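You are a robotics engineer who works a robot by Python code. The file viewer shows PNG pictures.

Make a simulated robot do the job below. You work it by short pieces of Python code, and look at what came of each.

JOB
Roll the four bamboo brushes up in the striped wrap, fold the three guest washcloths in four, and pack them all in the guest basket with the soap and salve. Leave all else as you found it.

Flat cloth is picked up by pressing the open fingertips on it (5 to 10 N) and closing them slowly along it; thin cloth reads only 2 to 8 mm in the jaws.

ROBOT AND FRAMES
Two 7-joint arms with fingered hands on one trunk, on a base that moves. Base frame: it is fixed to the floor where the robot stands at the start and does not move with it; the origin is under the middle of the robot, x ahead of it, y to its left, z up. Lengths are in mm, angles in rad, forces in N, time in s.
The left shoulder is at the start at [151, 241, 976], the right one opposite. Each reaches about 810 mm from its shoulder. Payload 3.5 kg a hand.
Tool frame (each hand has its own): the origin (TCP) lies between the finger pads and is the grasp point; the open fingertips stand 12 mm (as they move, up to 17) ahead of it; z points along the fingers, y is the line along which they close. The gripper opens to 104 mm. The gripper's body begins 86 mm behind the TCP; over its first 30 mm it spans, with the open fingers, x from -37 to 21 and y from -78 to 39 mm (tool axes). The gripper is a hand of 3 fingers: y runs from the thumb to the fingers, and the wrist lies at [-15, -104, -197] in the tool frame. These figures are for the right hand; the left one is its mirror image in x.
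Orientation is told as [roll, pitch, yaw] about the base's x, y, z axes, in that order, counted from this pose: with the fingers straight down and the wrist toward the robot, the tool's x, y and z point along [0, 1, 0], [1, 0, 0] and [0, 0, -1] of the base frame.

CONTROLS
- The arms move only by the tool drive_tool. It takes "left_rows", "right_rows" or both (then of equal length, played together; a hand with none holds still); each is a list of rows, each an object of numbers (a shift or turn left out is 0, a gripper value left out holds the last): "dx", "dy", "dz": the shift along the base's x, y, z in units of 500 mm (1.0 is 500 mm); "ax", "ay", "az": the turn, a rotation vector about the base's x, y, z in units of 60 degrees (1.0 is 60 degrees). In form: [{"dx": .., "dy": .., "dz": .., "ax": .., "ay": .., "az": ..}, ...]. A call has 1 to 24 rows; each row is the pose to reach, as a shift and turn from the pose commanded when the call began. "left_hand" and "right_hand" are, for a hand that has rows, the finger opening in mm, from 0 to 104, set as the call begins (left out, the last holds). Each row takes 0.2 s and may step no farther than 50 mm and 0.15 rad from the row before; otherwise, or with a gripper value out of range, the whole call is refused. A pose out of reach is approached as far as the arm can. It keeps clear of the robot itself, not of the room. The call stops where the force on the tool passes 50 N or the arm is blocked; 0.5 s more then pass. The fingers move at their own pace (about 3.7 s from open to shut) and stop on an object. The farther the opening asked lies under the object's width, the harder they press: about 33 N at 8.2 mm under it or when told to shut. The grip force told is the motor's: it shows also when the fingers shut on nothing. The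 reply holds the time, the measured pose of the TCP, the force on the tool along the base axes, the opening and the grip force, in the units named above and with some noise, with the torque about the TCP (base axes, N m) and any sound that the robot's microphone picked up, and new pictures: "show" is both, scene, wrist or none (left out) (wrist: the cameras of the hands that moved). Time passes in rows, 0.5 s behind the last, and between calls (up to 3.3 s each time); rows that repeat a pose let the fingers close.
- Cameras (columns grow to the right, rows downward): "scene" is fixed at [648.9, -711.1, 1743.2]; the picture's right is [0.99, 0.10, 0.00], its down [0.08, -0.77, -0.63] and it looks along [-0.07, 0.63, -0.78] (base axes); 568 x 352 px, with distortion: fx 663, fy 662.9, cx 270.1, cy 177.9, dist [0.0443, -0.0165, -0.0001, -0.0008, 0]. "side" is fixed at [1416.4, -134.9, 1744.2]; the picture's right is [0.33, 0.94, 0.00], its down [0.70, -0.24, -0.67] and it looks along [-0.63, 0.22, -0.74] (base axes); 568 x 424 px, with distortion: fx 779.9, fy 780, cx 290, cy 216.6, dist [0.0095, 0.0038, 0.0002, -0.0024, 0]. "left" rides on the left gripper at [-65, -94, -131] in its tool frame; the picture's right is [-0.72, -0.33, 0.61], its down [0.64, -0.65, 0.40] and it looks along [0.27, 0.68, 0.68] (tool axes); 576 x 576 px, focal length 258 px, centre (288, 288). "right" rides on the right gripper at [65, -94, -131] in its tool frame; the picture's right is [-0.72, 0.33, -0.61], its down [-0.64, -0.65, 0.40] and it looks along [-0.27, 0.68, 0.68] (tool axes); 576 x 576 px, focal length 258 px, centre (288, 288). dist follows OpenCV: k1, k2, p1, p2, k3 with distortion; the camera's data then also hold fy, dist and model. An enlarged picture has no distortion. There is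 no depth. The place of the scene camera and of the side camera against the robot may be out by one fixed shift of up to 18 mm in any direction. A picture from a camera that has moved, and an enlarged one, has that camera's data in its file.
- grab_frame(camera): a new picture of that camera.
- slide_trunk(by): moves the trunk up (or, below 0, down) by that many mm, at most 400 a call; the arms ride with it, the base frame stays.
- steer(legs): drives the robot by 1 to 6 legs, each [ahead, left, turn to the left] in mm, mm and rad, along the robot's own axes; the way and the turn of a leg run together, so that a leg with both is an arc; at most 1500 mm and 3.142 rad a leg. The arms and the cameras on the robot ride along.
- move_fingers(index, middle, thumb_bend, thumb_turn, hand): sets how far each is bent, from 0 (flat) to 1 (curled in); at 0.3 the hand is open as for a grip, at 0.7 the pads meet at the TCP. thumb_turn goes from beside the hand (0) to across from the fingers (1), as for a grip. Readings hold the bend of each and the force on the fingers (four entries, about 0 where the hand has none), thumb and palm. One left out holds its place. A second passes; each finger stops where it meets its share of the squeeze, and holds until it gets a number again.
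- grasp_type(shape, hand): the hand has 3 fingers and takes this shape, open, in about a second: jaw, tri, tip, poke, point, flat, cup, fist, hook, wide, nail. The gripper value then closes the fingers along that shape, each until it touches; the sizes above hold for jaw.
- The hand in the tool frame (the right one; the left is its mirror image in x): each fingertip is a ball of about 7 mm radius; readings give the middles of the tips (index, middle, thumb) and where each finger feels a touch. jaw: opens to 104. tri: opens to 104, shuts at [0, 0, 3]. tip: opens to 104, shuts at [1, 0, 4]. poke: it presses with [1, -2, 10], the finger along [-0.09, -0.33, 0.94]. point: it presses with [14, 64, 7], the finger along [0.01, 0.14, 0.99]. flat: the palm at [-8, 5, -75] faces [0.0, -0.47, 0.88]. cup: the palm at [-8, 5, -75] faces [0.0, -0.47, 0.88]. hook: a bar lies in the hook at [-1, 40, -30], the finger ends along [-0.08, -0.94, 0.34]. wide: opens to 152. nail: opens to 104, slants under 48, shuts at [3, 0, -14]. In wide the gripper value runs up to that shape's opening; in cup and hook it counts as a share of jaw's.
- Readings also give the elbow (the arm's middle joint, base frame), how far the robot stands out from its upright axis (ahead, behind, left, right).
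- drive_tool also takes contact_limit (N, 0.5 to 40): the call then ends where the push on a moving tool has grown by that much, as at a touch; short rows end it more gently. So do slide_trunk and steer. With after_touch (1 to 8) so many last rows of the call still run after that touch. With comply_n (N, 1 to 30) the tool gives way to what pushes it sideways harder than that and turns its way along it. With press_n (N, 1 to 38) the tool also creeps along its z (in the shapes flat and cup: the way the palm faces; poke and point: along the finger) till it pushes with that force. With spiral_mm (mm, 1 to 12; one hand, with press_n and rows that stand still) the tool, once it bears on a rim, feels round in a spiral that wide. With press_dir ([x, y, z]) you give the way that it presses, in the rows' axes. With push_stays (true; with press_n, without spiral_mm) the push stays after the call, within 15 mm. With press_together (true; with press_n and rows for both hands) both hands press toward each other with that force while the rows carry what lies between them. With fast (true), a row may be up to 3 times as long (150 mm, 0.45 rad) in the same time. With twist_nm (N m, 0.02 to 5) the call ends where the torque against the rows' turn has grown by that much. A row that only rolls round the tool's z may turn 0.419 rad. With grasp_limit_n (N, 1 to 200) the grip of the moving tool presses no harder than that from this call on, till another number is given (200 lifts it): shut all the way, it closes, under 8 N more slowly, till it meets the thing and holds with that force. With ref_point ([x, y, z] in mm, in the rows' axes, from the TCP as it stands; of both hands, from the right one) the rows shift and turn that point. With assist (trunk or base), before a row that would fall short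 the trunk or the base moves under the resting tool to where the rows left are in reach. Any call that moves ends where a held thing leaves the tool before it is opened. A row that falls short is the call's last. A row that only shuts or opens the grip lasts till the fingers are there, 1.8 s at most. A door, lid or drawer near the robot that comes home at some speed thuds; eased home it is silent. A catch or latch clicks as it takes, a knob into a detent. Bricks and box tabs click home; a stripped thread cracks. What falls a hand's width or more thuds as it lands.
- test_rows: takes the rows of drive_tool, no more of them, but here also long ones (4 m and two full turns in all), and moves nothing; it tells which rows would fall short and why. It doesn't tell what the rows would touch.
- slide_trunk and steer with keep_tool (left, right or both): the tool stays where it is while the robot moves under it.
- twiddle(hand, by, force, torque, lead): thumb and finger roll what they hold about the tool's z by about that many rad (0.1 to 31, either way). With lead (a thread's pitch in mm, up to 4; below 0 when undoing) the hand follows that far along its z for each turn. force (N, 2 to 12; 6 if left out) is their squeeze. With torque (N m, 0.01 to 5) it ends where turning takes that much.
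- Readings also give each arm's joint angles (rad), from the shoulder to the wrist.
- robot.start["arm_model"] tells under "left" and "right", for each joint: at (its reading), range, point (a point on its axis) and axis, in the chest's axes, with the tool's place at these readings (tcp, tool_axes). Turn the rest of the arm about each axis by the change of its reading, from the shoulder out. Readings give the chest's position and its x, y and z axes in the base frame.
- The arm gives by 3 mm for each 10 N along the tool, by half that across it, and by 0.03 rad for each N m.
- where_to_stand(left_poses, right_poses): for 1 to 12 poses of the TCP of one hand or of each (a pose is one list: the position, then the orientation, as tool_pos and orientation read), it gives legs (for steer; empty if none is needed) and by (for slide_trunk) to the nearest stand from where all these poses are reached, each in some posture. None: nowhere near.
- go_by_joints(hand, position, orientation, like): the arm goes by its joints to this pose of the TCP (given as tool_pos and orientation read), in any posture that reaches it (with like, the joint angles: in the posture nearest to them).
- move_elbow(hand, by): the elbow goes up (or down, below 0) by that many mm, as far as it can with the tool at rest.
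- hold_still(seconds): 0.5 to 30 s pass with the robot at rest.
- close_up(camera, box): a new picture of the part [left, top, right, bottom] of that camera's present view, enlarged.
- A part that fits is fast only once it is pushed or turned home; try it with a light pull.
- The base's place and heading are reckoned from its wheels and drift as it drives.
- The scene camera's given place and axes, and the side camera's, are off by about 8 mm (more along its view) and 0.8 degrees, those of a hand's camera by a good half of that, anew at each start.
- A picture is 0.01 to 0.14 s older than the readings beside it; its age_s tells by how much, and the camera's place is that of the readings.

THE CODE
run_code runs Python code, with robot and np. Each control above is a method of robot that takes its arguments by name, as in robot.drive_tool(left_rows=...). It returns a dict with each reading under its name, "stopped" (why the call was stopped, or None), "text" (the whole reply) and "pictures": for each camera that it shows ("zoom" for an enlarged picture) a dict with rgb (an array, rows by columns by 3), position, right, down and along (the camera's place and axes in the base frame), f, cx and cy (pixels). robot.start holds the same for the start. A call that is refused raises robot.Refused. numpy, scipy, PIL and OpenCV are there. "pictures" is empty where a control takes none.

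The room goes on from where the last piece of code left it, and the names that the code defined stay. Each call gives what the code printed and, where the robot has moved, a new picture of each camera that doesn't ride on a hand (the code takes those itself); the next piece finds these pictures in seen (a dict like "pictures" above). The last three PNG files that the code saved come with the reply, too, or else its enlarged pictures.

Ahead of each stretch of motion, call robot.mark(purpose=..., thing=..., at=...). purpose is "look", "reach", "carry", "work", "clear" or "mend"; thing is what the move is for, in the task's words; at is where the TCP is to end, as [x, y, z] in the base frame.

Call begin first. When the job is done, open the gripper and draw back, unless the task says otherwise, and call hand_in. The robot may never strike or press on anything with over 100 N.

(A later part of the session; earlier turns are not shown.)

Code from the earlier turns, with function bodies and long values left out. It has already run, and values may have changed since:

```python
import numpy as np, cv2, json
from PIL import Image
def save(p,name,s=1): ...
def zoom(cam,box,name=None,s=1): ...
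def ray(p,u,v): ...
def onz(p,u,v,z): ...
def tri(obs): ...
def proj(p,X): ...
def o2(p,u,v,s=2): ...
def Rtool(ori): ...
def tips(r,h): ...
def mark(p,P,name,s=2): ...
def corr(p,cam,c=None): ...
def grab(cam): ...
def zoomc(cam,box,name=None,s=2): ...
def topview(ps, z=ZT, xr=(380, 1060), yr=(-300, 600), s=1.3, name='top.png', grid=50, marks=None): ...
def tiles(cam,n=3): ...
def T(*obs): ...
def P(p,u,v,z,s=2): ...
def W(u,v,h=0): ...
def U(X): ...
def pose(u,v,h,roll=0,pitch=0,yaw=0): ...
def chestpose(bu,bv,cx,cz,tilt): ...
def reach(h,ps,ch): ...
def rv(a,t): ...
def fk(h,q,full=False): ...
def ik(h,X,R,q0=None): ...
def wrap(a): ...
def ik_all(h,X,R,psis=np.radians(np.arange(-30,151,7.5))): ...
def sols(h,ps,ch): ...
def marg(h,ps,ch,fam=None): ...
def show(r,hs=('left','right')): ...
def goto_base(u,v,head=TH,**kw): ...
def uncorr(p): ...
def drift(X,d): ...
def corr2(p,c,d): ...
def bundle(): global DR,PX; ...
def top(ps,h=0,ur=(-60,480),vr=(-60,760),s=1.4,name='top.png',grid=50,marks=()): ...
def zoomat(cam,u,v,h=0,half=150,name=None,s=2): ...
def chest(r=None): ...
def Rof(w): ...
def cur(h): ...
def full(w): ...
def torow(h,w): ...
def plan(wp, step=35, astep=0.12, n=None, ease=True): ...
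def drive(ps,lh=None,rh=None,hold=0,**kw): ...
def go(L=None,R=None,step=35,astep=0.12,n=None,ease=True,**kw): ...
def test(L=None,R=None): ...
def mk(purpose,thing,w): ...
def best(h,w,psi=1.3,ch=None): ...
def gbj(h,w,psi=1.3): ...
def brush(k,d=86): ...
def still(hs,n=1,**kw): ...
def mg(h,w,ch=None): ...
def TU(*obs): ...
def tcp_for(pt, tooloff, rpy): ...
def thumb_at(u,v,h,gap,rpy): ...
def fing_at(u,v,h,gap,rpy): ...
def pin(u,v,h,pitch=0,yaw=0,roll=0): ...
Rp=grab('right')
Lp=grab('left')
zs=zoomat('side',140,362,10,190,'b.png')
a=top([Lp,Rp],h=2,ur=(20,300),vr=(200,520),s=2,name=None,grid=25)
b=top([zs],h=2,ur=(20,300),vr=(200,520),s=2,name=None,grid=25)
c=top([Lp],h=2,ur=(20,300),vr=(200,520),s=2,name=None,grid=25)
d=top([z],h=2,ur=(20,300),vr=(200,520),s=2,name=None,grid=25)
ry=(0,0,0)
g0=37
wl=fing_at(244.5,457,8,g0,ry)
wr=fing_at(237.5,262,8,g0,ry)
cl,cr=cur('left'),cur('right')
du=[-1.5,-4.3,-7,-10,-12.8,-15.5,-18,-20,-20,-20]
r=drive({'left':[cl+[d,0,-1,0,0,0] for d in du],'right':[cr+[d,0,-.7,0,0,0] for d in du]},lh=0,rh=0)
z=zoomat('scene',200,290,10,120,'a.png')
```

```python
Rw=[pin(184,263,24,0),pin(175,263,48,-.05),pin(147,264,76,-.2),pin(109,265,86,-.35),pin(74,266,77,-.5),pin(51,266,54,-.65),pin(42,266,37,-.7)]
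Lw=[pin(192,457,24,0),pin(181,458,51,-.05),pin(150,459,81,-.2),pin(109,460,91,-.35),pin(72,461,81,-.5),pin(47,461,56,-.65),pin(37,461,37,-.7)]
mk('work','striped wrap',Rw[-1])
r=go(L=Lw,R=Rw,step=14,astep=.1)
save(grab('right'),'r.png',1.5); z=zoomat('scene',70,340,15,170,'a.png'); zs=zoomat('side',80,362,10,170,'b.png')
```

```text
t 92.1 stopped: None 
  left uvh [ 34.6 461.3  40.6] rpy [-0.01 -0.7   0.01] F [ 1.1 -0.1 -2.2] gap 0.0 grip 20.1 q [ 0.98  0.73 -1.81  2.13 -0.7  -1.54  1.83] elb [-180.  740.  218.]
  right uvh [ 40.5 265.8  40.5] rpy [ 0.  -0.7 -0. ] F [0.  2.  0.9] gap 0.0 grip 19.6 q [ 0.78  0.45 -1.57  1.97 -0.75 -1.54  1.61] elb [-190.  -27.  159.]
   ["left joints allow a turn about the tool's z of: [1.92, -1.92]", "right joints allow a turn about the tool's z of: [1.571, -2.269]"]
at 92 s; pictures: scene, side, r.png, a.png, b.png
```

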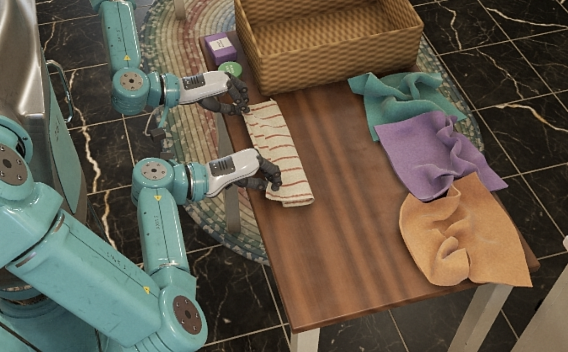

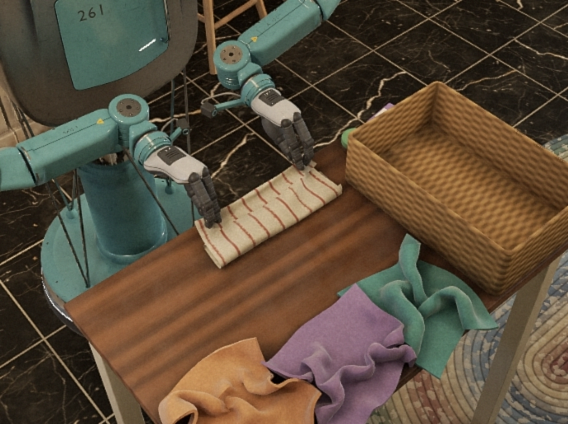

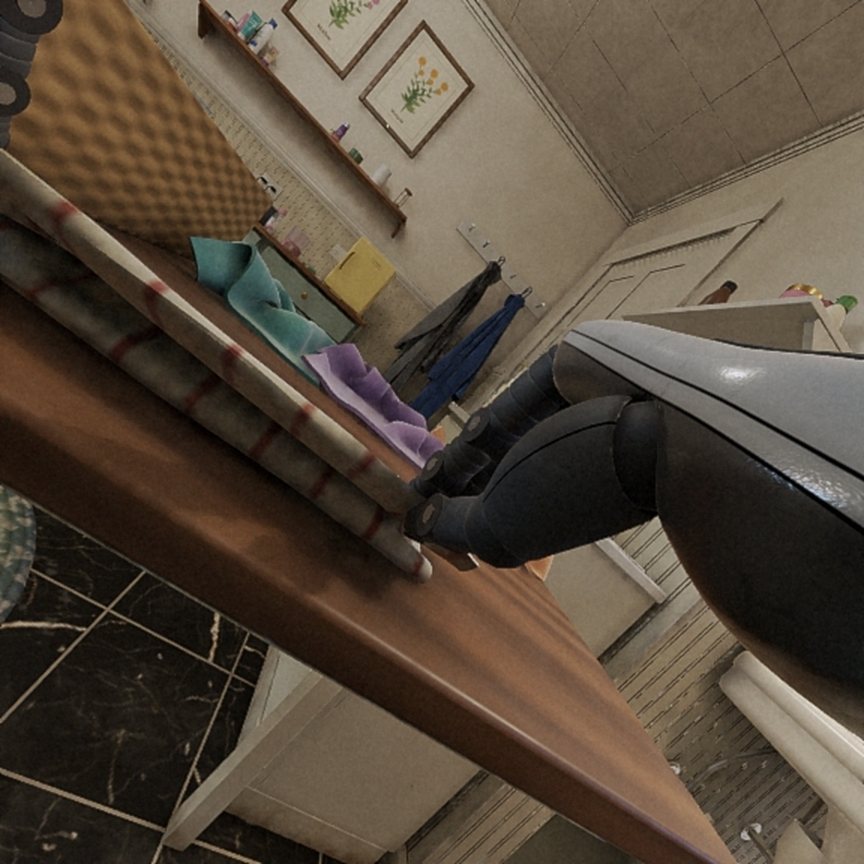

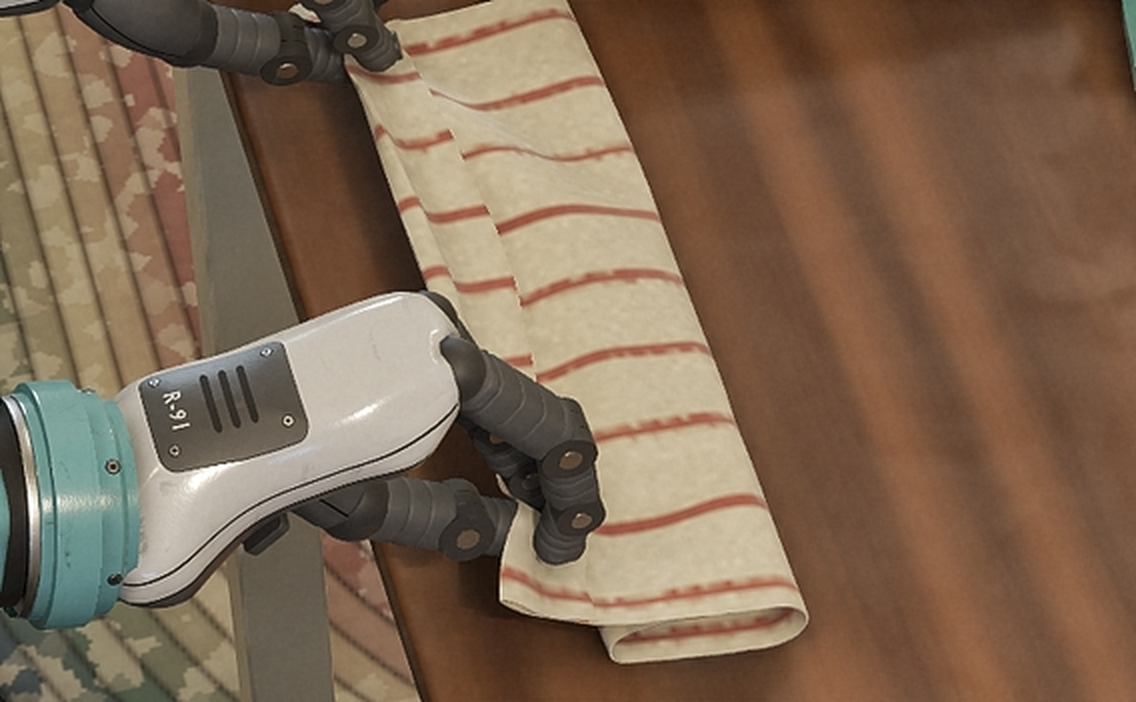

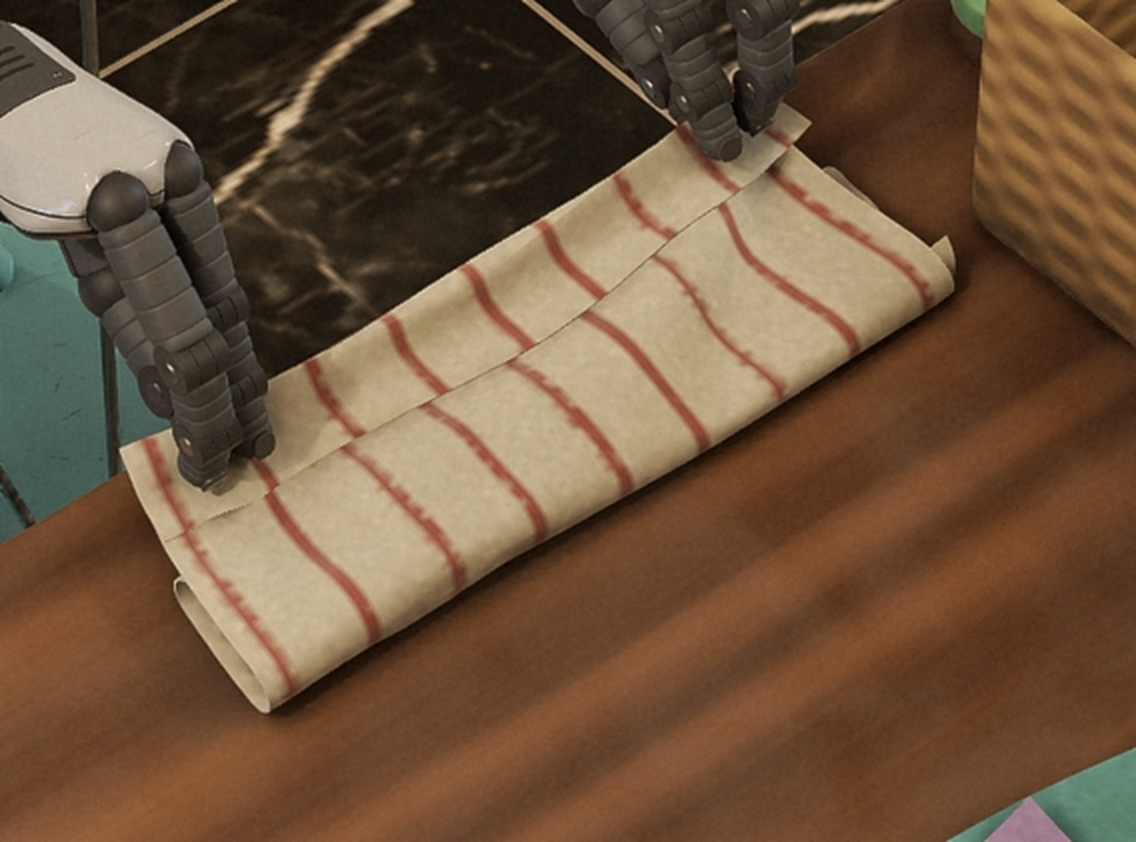

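```python
mk('work','striped wrap',pin(38,266,26,-.7))
r=go(L=[pin(33,461,26,-.7)],R=[pin(38,266,26,-.7)],n=3)
cl,cr=cur('left'),cur('right'); mk('clear','striped wrap',cr+[-45,0,25,0,0,0])
d=[(0,1),(-1,2.5),(-5,4),(-13,5),(-24,6),(-35,9),(-43,15),(-46,22)]
r=drive({'left':[cl+[a,0,b,0,0,0] for a,b in d],'right':[cr+[a,0,b,0,0,0] for a,b in d]},lh=35,rh=35)
Rp=grab('right'); save(Rp,'r.png',1.5); z=zoomat('scene',70,340,15,170,'a.png'); zs=zoomat('side',80,362,10,170,'b.png')
```

```text
t 93.2 stopped: None 
  left uvh [ 32.4 460.8  30.3] rpy [ 0.  -0.7  0. ] F [ 0.8 -0.1 -2.2] gap 0.0 grip 20.0 q [ 0.95  0.72 -1.82  2.09 -0.73 -1.54  1.85] elb [-183.  738.  213.]
  right uvh [ 36.7 265.6  30.1] rpy [ 0.  -0.7 -0. ] F [0.3 2.2 0.4] gap 0.0 grip 20.3 q [ 0.76  0.45 -1.58  1.95 -0.78 -1.53  1.63] elb [-194.  -25.  155.]
   ["left joints allow a turn about the tool's z of: [1.92, -2.094]", "right joints allow a turn about the tool's z of: [1.571, -2.269]"]
t 95.2 stopped: None 
  left uvh [-13.3 461.7  51.4] rpy [ 0.  -0.7 -0. ] F [ 1.   3.1 -2.7] gap 36.2 grip 0.1 q [ 0.91  0.75 -1.86  2.26 -0.8  -1.67  1.77] elb [-196.  745.  209.]
  right uvh [ -8.3 265.   51.1] rpy [-0.  -0.7 -0. ] F [-0.3 -0.8  0. ] gap 35.2 grip 0.1 q [ 0.72  0.46 -1.63  2.1  -0.84 -1.66  1.55] elb [-207.  -29.  149.]
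   ["left joints allow a turn about the tool's z of: [5.236, -1.745]", "right joints allow a turn about the tool's z of: [1.396, -2.443]"]
at 95 s; pictures: scene, side, r.png, a.png, b.png
```

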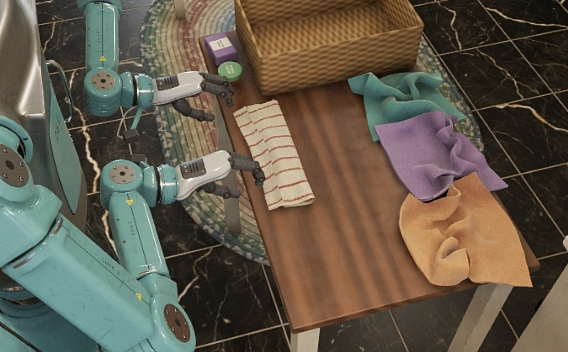

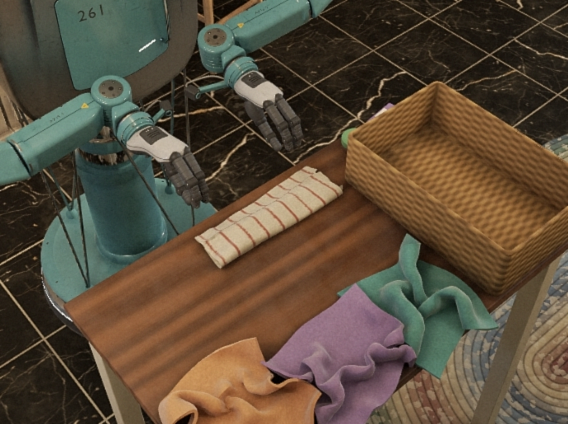

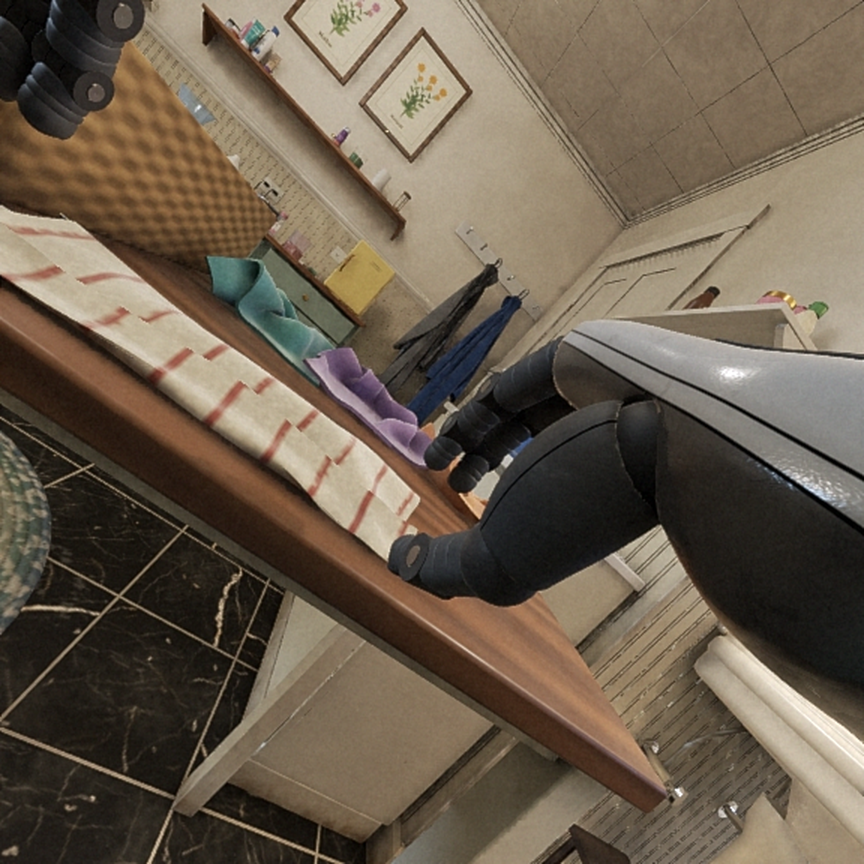

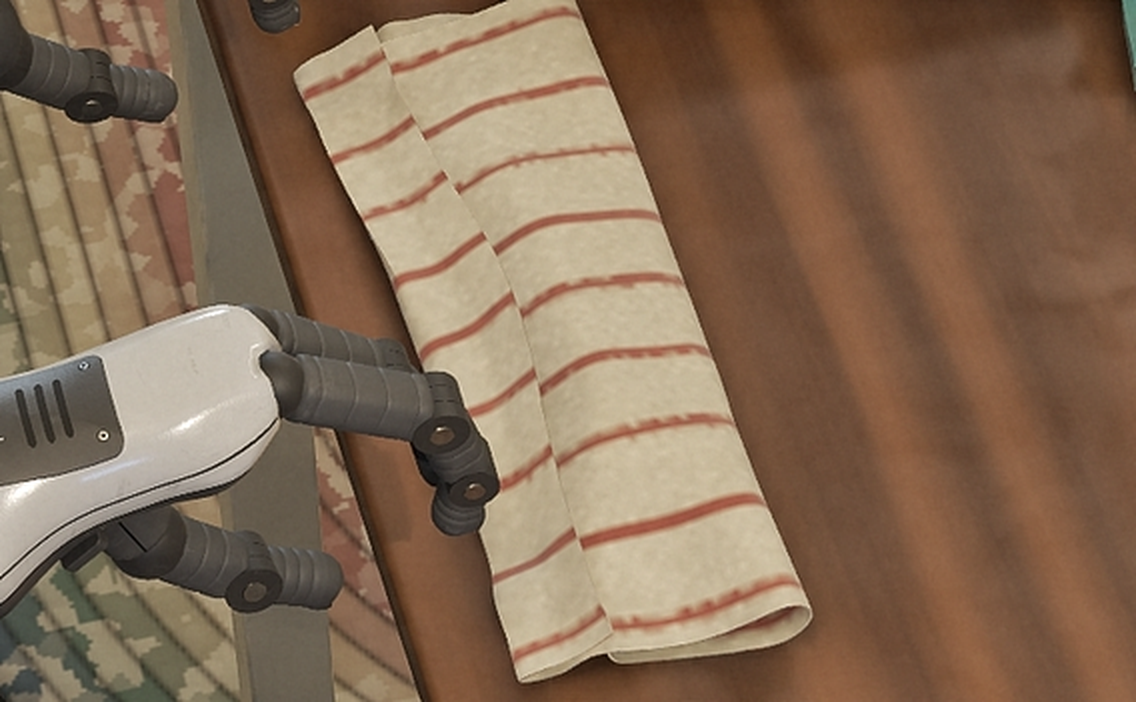

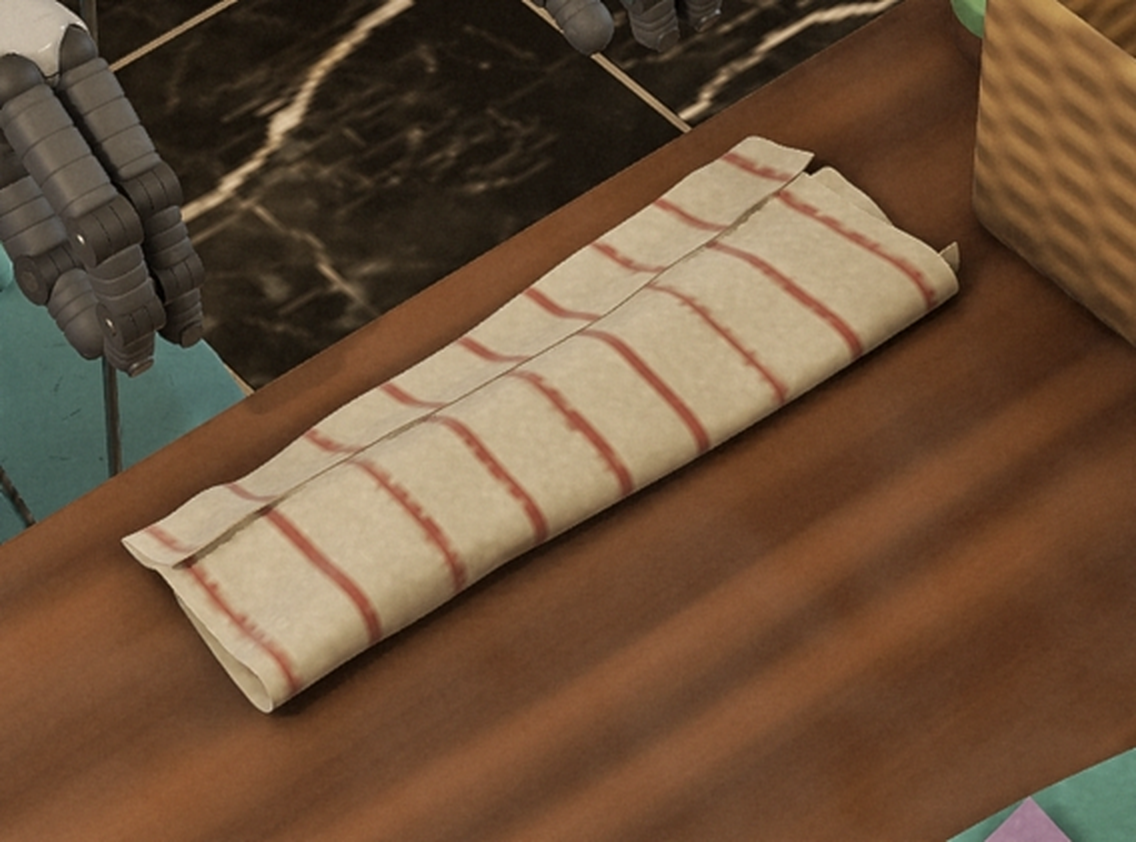

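```python
Lp=grab('left')
z=zoomat('scene',55,260,10,70,'a.png'); zs=zoomat('side',55,265,10,75,'b.png'); zl=robot.close_up(camera='left',box=[260,150,560,450])['pictures']['zoom']; zl=corr(zl,'left'); save(zl,'c.png',1.7)
```

```text
at 95 s; pictures: a.png, b.png, c.png
```

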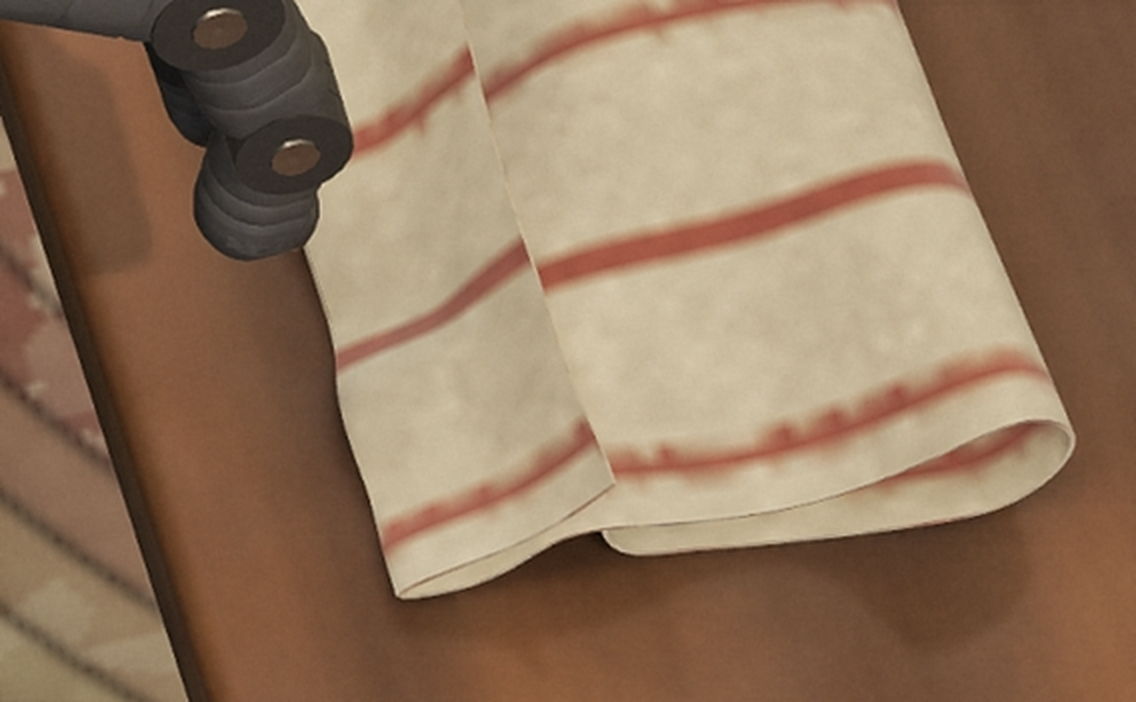

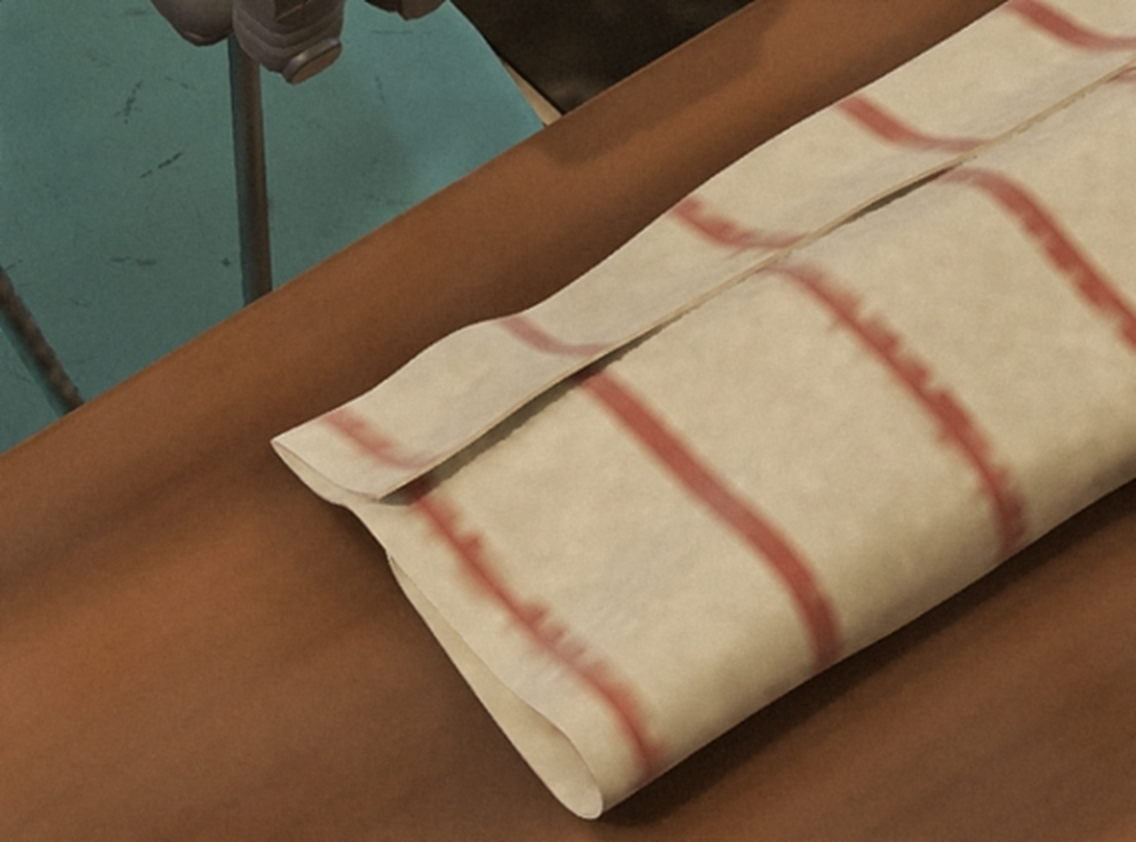

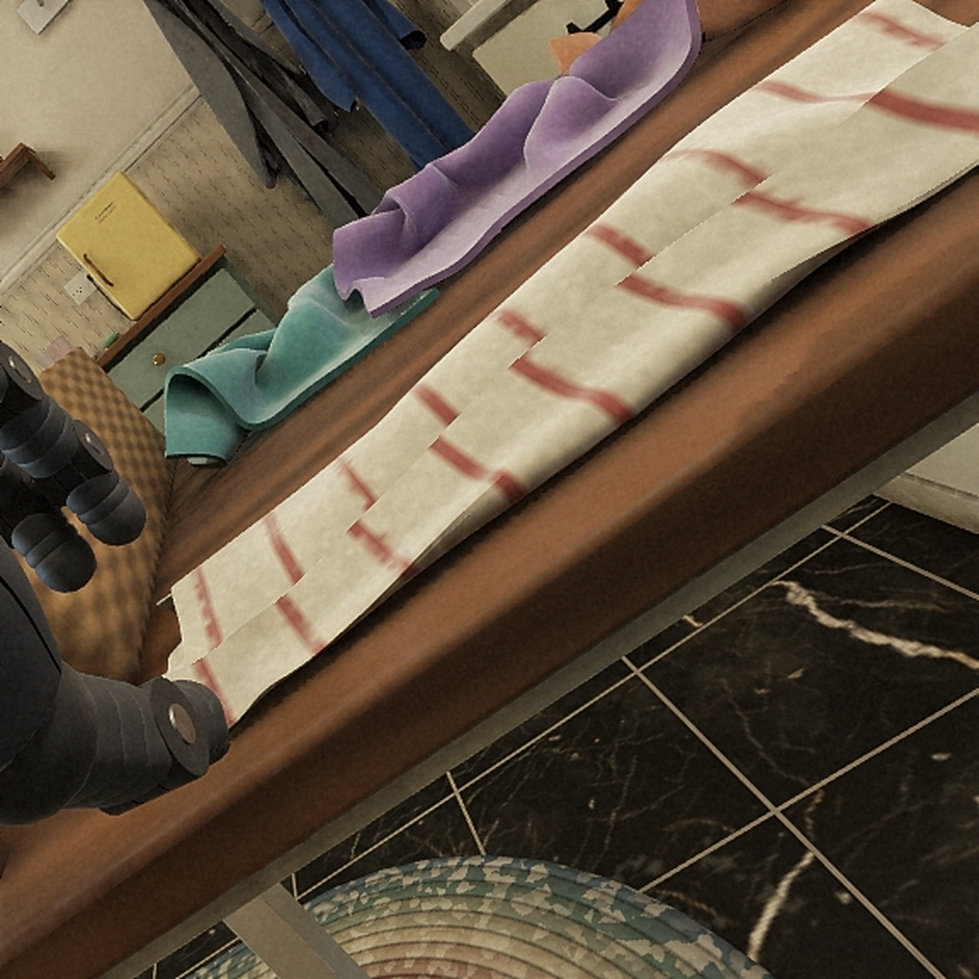

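```python
print('hem corner',TU((z,613,485),(zs,380,498)),'crease',TU((z,400,598),(zs,273,441)),'hem s2',TU((z,522,250),(zs,608,347)),'far fold',TU((z,1074,437),(zs,596,818)))
print('tail s2',TU((z,541,275),(zs,588,376)),'hem s3',TU((z,470,58),(zs,797,243)))
z2_=zoomat('scene',55,455,10,70,'a.png'); zs2=zoomat('side',55,455,10,75,'b.png')
```

```text
hem corner (array([ 52.9, 234.7,  16.9]), [0.3, 0.3]) crease (array([ 25.6, 235.4,   3.2]), [0.6, 0.6]) hem s2 (array([ 51.9, 273. ,  17.4]), [0.6, 0.6]) far fold (array([110.8, 227.2,  13.1]), [1.2, 1.2])
tail s2 (array([ 53.3, 268.7,  16.5]), [0.2, 0.2]) hem s3 (array([ 53.8, 303.7,  18. ]), [0.2, 0.2])
at 95 s; pictures: a.png, b.png
```

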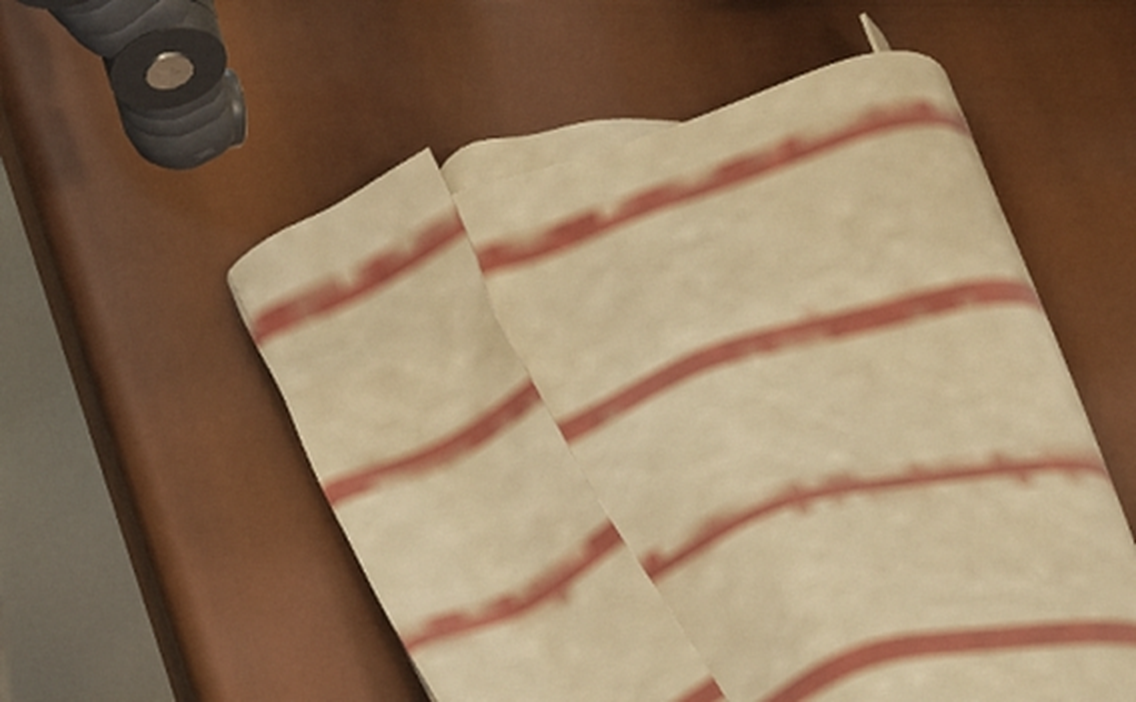

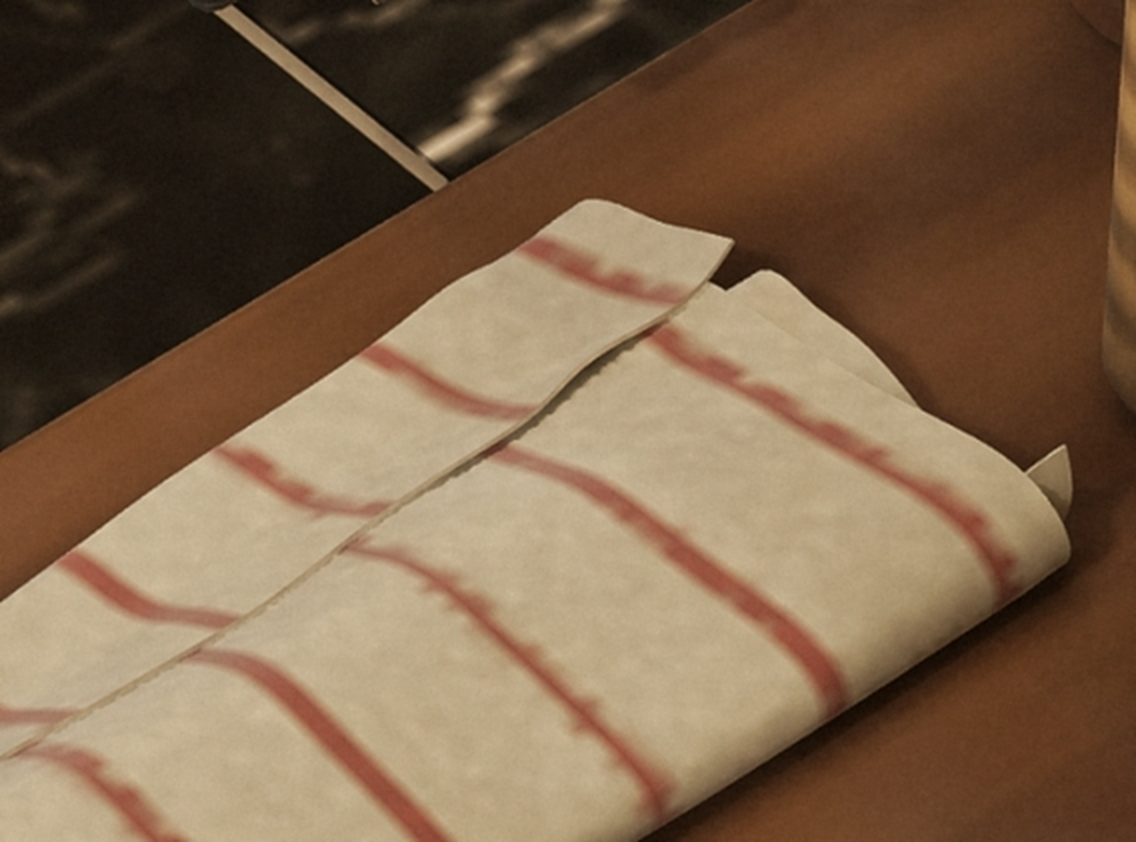

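```python
print(TU((z2_,429,149),(zs2,733,243)),TU((z2_,533,390),(zs2,537,410)),TU((z2_,230,276),(zs2,592,200)),TU((z2_,945,70),(zs2,1069,545)))
ry=(0,.1,0); g=50
Lw=[fing_at(50,474,50,g,(0,-.2,0)),fing_at(66,479,30,g,ry),fing_at(65,479,17,g,ry),fing_at(52,479,14.5,g,ry),fing_at(28,479,16,g,ry),fing_at(12,479,12,g,ry),fing_at(-3,479,10,g,ry)]
Rw=[fing_at(52,252,50,g,(0,-.2,0)),fing_at(70,246,30,g,ry),fing_at(69,246,18,g,ry),fing_at(56,246,16,g,ry),fing_at(32,246,17,g,ry),fing_at(15,246,12,g,ry),fing_at(-2,246,10,g,ry)]
test(L=Lw,R=Rw)
```

```text
(array([ 45.5, 490.5,  14.7]), [0.4, 0.4]) (array([ 48.8, 452.2,   9.7]), [0.8, 0.8]) (array([ 18.4, 488.6,   2.8]), [1.3, 1.3]) (array([112.7, 490.7,   9.4]), [0.1, 0.1])
every row is in reach
left fingertips at the last pose, as now bent (base frame): [[441.0, 200.0, 756.0], [435.0, 216.0, 756.0], [392.0, 187.0, 762.0]]
right fingertips at the last pose, as now bent (base frame): [[522.0, -5.0, 756.0], [528.0, -21.0, 756.0], [478.0, -29.0, 762.0]]
at 95 s; pictures: scene, side
```

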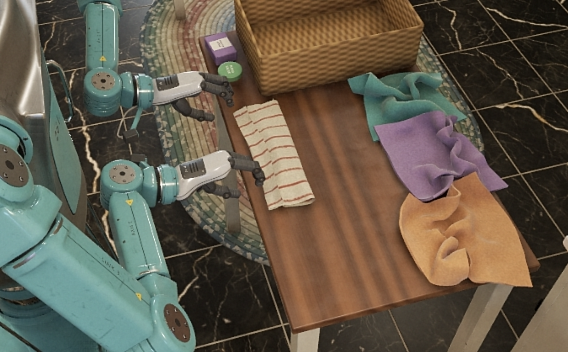

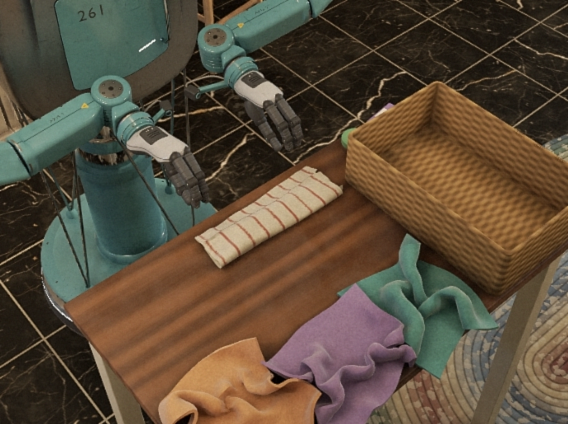

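```python
Lw=[fing_at(48,474,52,g,(0,-.2,0)),fing_at(62,479,32,g,ry),fing_at(61,479,17,g,ry),fing_at(52,479,13,g,ry),fing_at(36,479,13.5,g,ry)]
Rw=[fing_at(52,252,52,g,(0,-.2,0)),fing_at(68,246,33,g,ry),fing_at(67,246,19,g,ry),fing_at(58,246,16,g,ry),fing_at(42,246,16,g,ry)]
mk('mend','striped wrap',fing_at(0,246,10,g,ry))
r=go(L=Lw,R=Rw,step=[25,20,8,6,6],lh=g,rh=g)
z=zoomat('scene',55,260,10,80,'a.png'); zs=zoomat('side',55,362,10,170,'b.png'); save(grab('right'),'r.png',1.5)
```

```text
t 98.5 stopped: None 
  left uvh [  4.2 479.   20.5] rpy [ 0.01  0.1  -0.  ] F [ 0.9  0.1 -0.1] gap 49.0 grip 0.1 q [ 1.19  0.81 -1.56  2.17  0.47 -1.39  1.46] elb [-156.  759.  272.]
  right uvh [ 10.1 246.3  23.3] rpy [0.  0.1 0. ] F [ 0.5 -0.1  0.4] gap 49.0 grip 0.1 q [ 0.87  0.46 -1.19  2.04  0.29 -1.65  1.24] elb [-162.  -30.  182.]
   ["left joints allow a turn about the tool's z of: [4.014, -1.745]", "right joints allow a turn about the tool's z of: [0.524, -4.014]"]
at 99 s; pictures: scene, side, a.png, b.png, r.png
```

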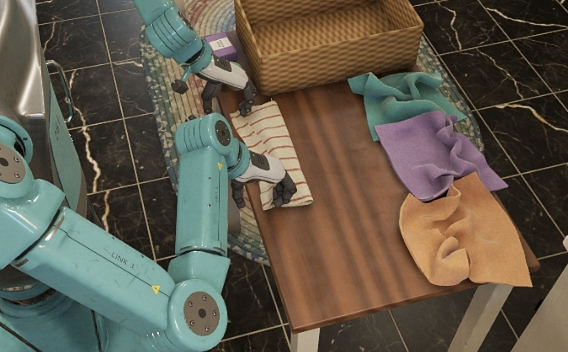

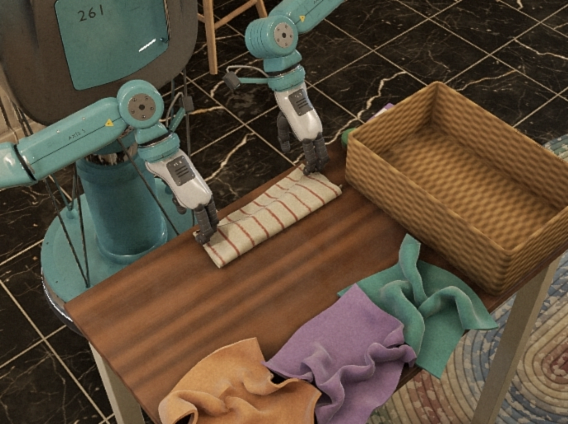

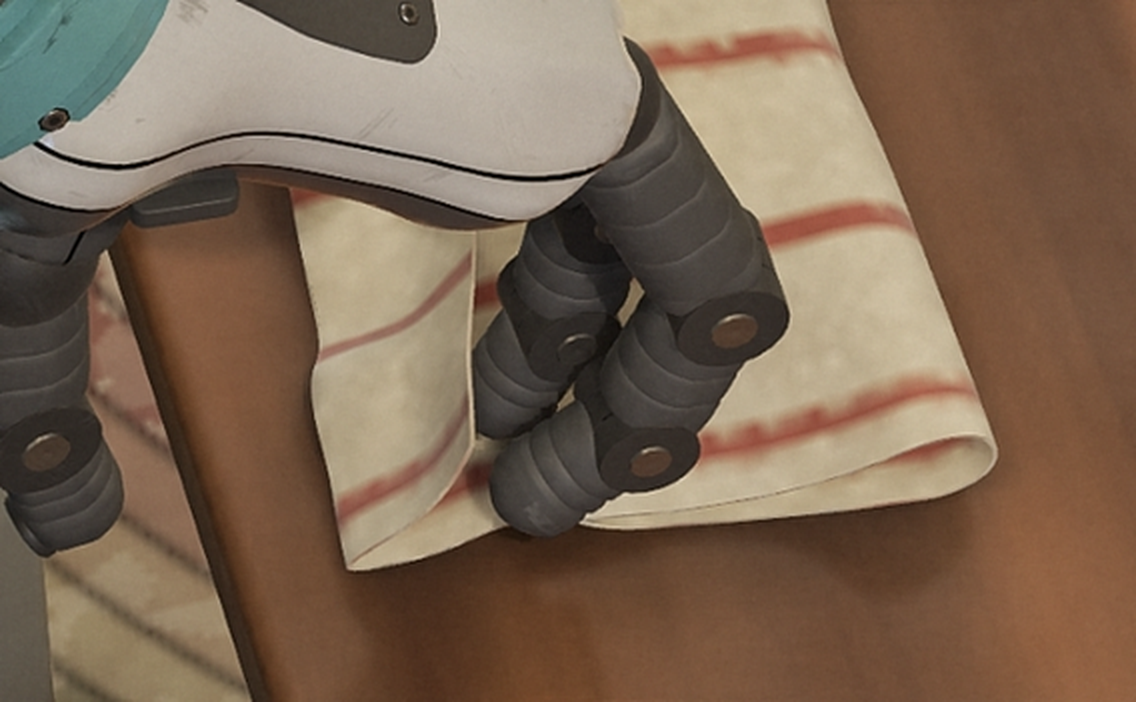

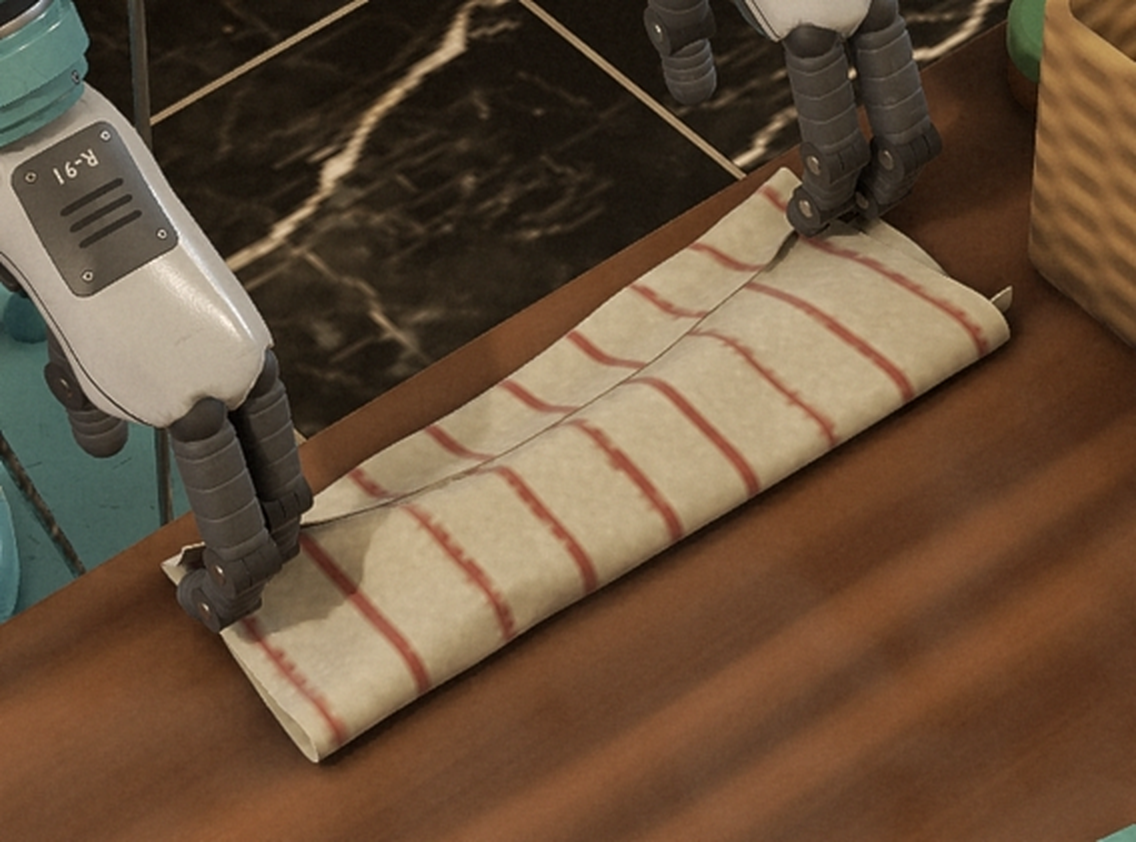

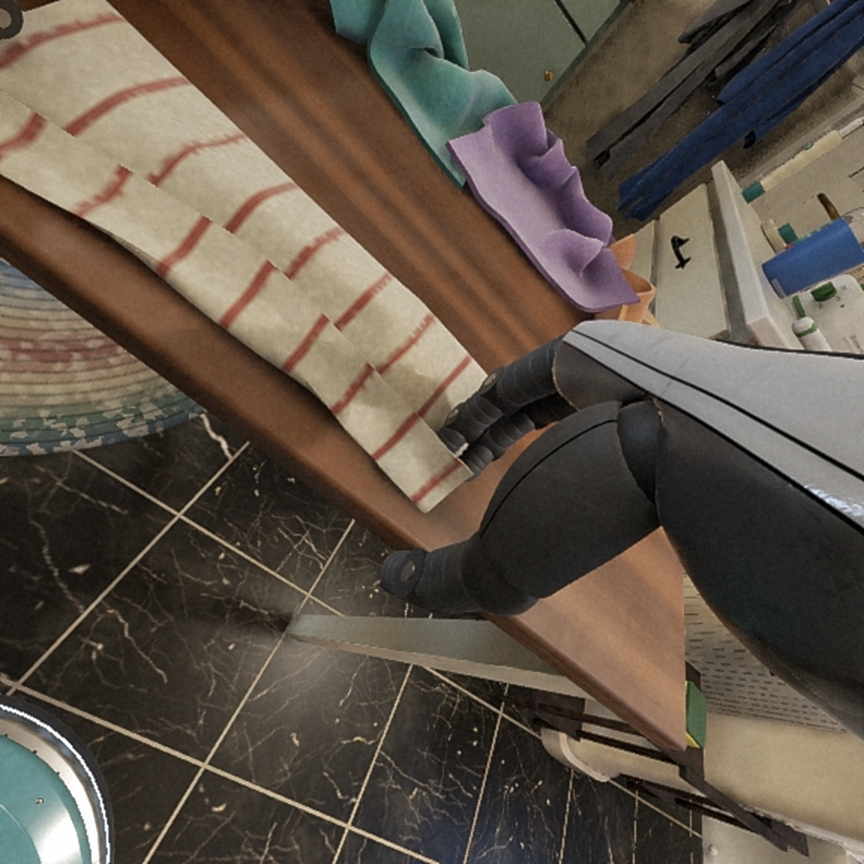

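```python
zl=corr(robot.close_up(camera='left',box=[200,200,420,420])['pictures']['zoom'],'left'); save(zl,'c.png',1.7)
z2_=zoomat('scene',35,465,10,70,'a.png')
```

```text
at 99 s; pictures: c.png, a.png
```

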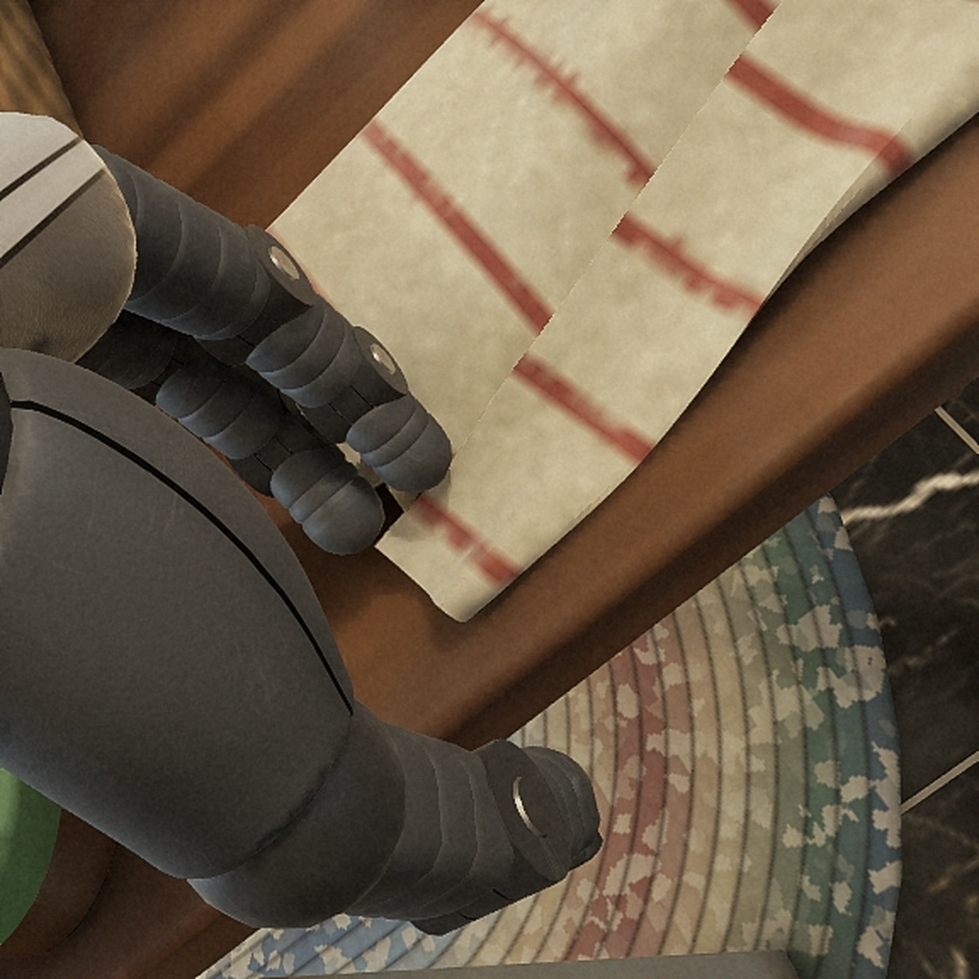

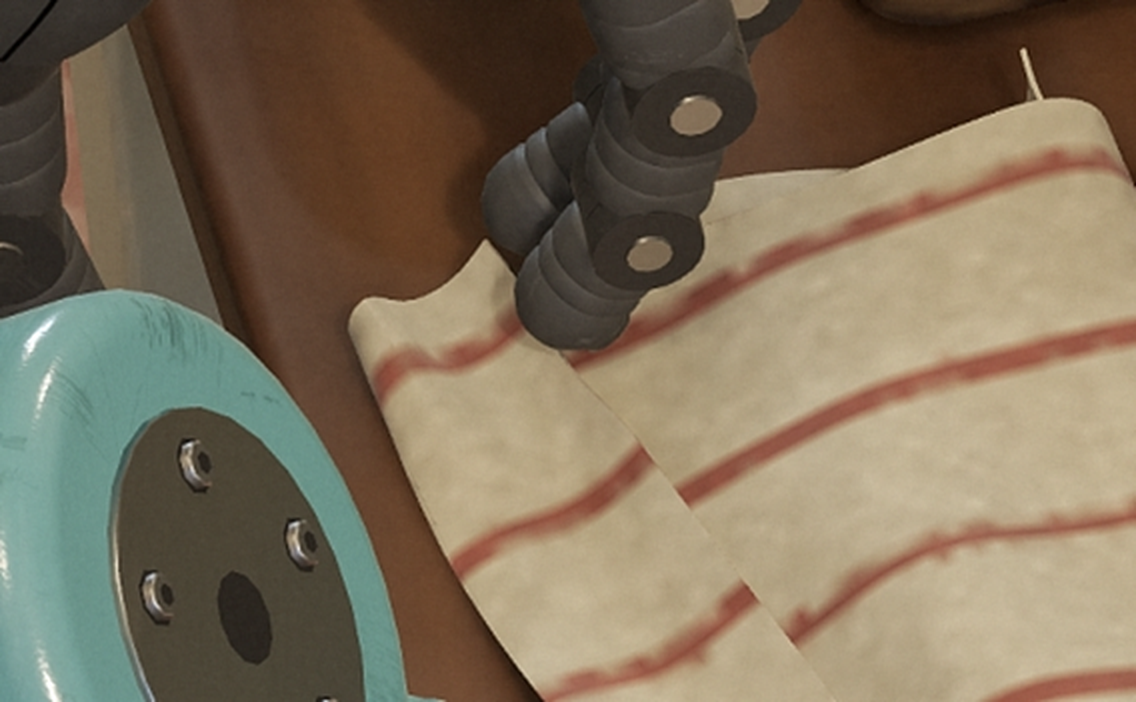

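```python
Lw=[fing_at(28,478,11.5,g,ry),fing_at(12,476,10.5,g,ry),fing_at(-4,474,9.5,g,ry)]
Rw=[fing_at(30,248,15,g,ry),fing_at(15,252,12,g,ry),fing_at(0,256,10,g,ry)]
r=go(L=Lw,R=Rw,step=6)
z=zoomat('scene',40,260,10,90,'a.png'); zs=zoomat('side',45,362,10,170,'b.png'); save(grab('left'),'r.png',1.5)
```

```text
t 100.8 stopped: None 
  left uvh [-35.  473.5  16.9] rpy [-0.    0.1   0.01] F [ 0.3 -0.   0.2] gap 49.0 grip 0.1 q [ 1.15  0.83 -1.61  2.28  0.39 -1.46  1.56] elb [-164.  762.  264.]
  right uvh [-31.6 255.9  17.5] rpy [0.   0.11 0.  ] F [-0.3 -0.1 -0.7] gap 49.0 grip 0.0 q [ 0.82  0.45 -1.25  2.14  0.23 -1.73  1.31] elb [-173.  -28.  171.]
   ["left joints allow a turn about the tool's z of: [1.222, -1.396]", "right joints allow a turn about the tool's z of: [0.349, -4.363]"]
at 101 s; pictures: scene, side, a.png, b.png, r.png
```

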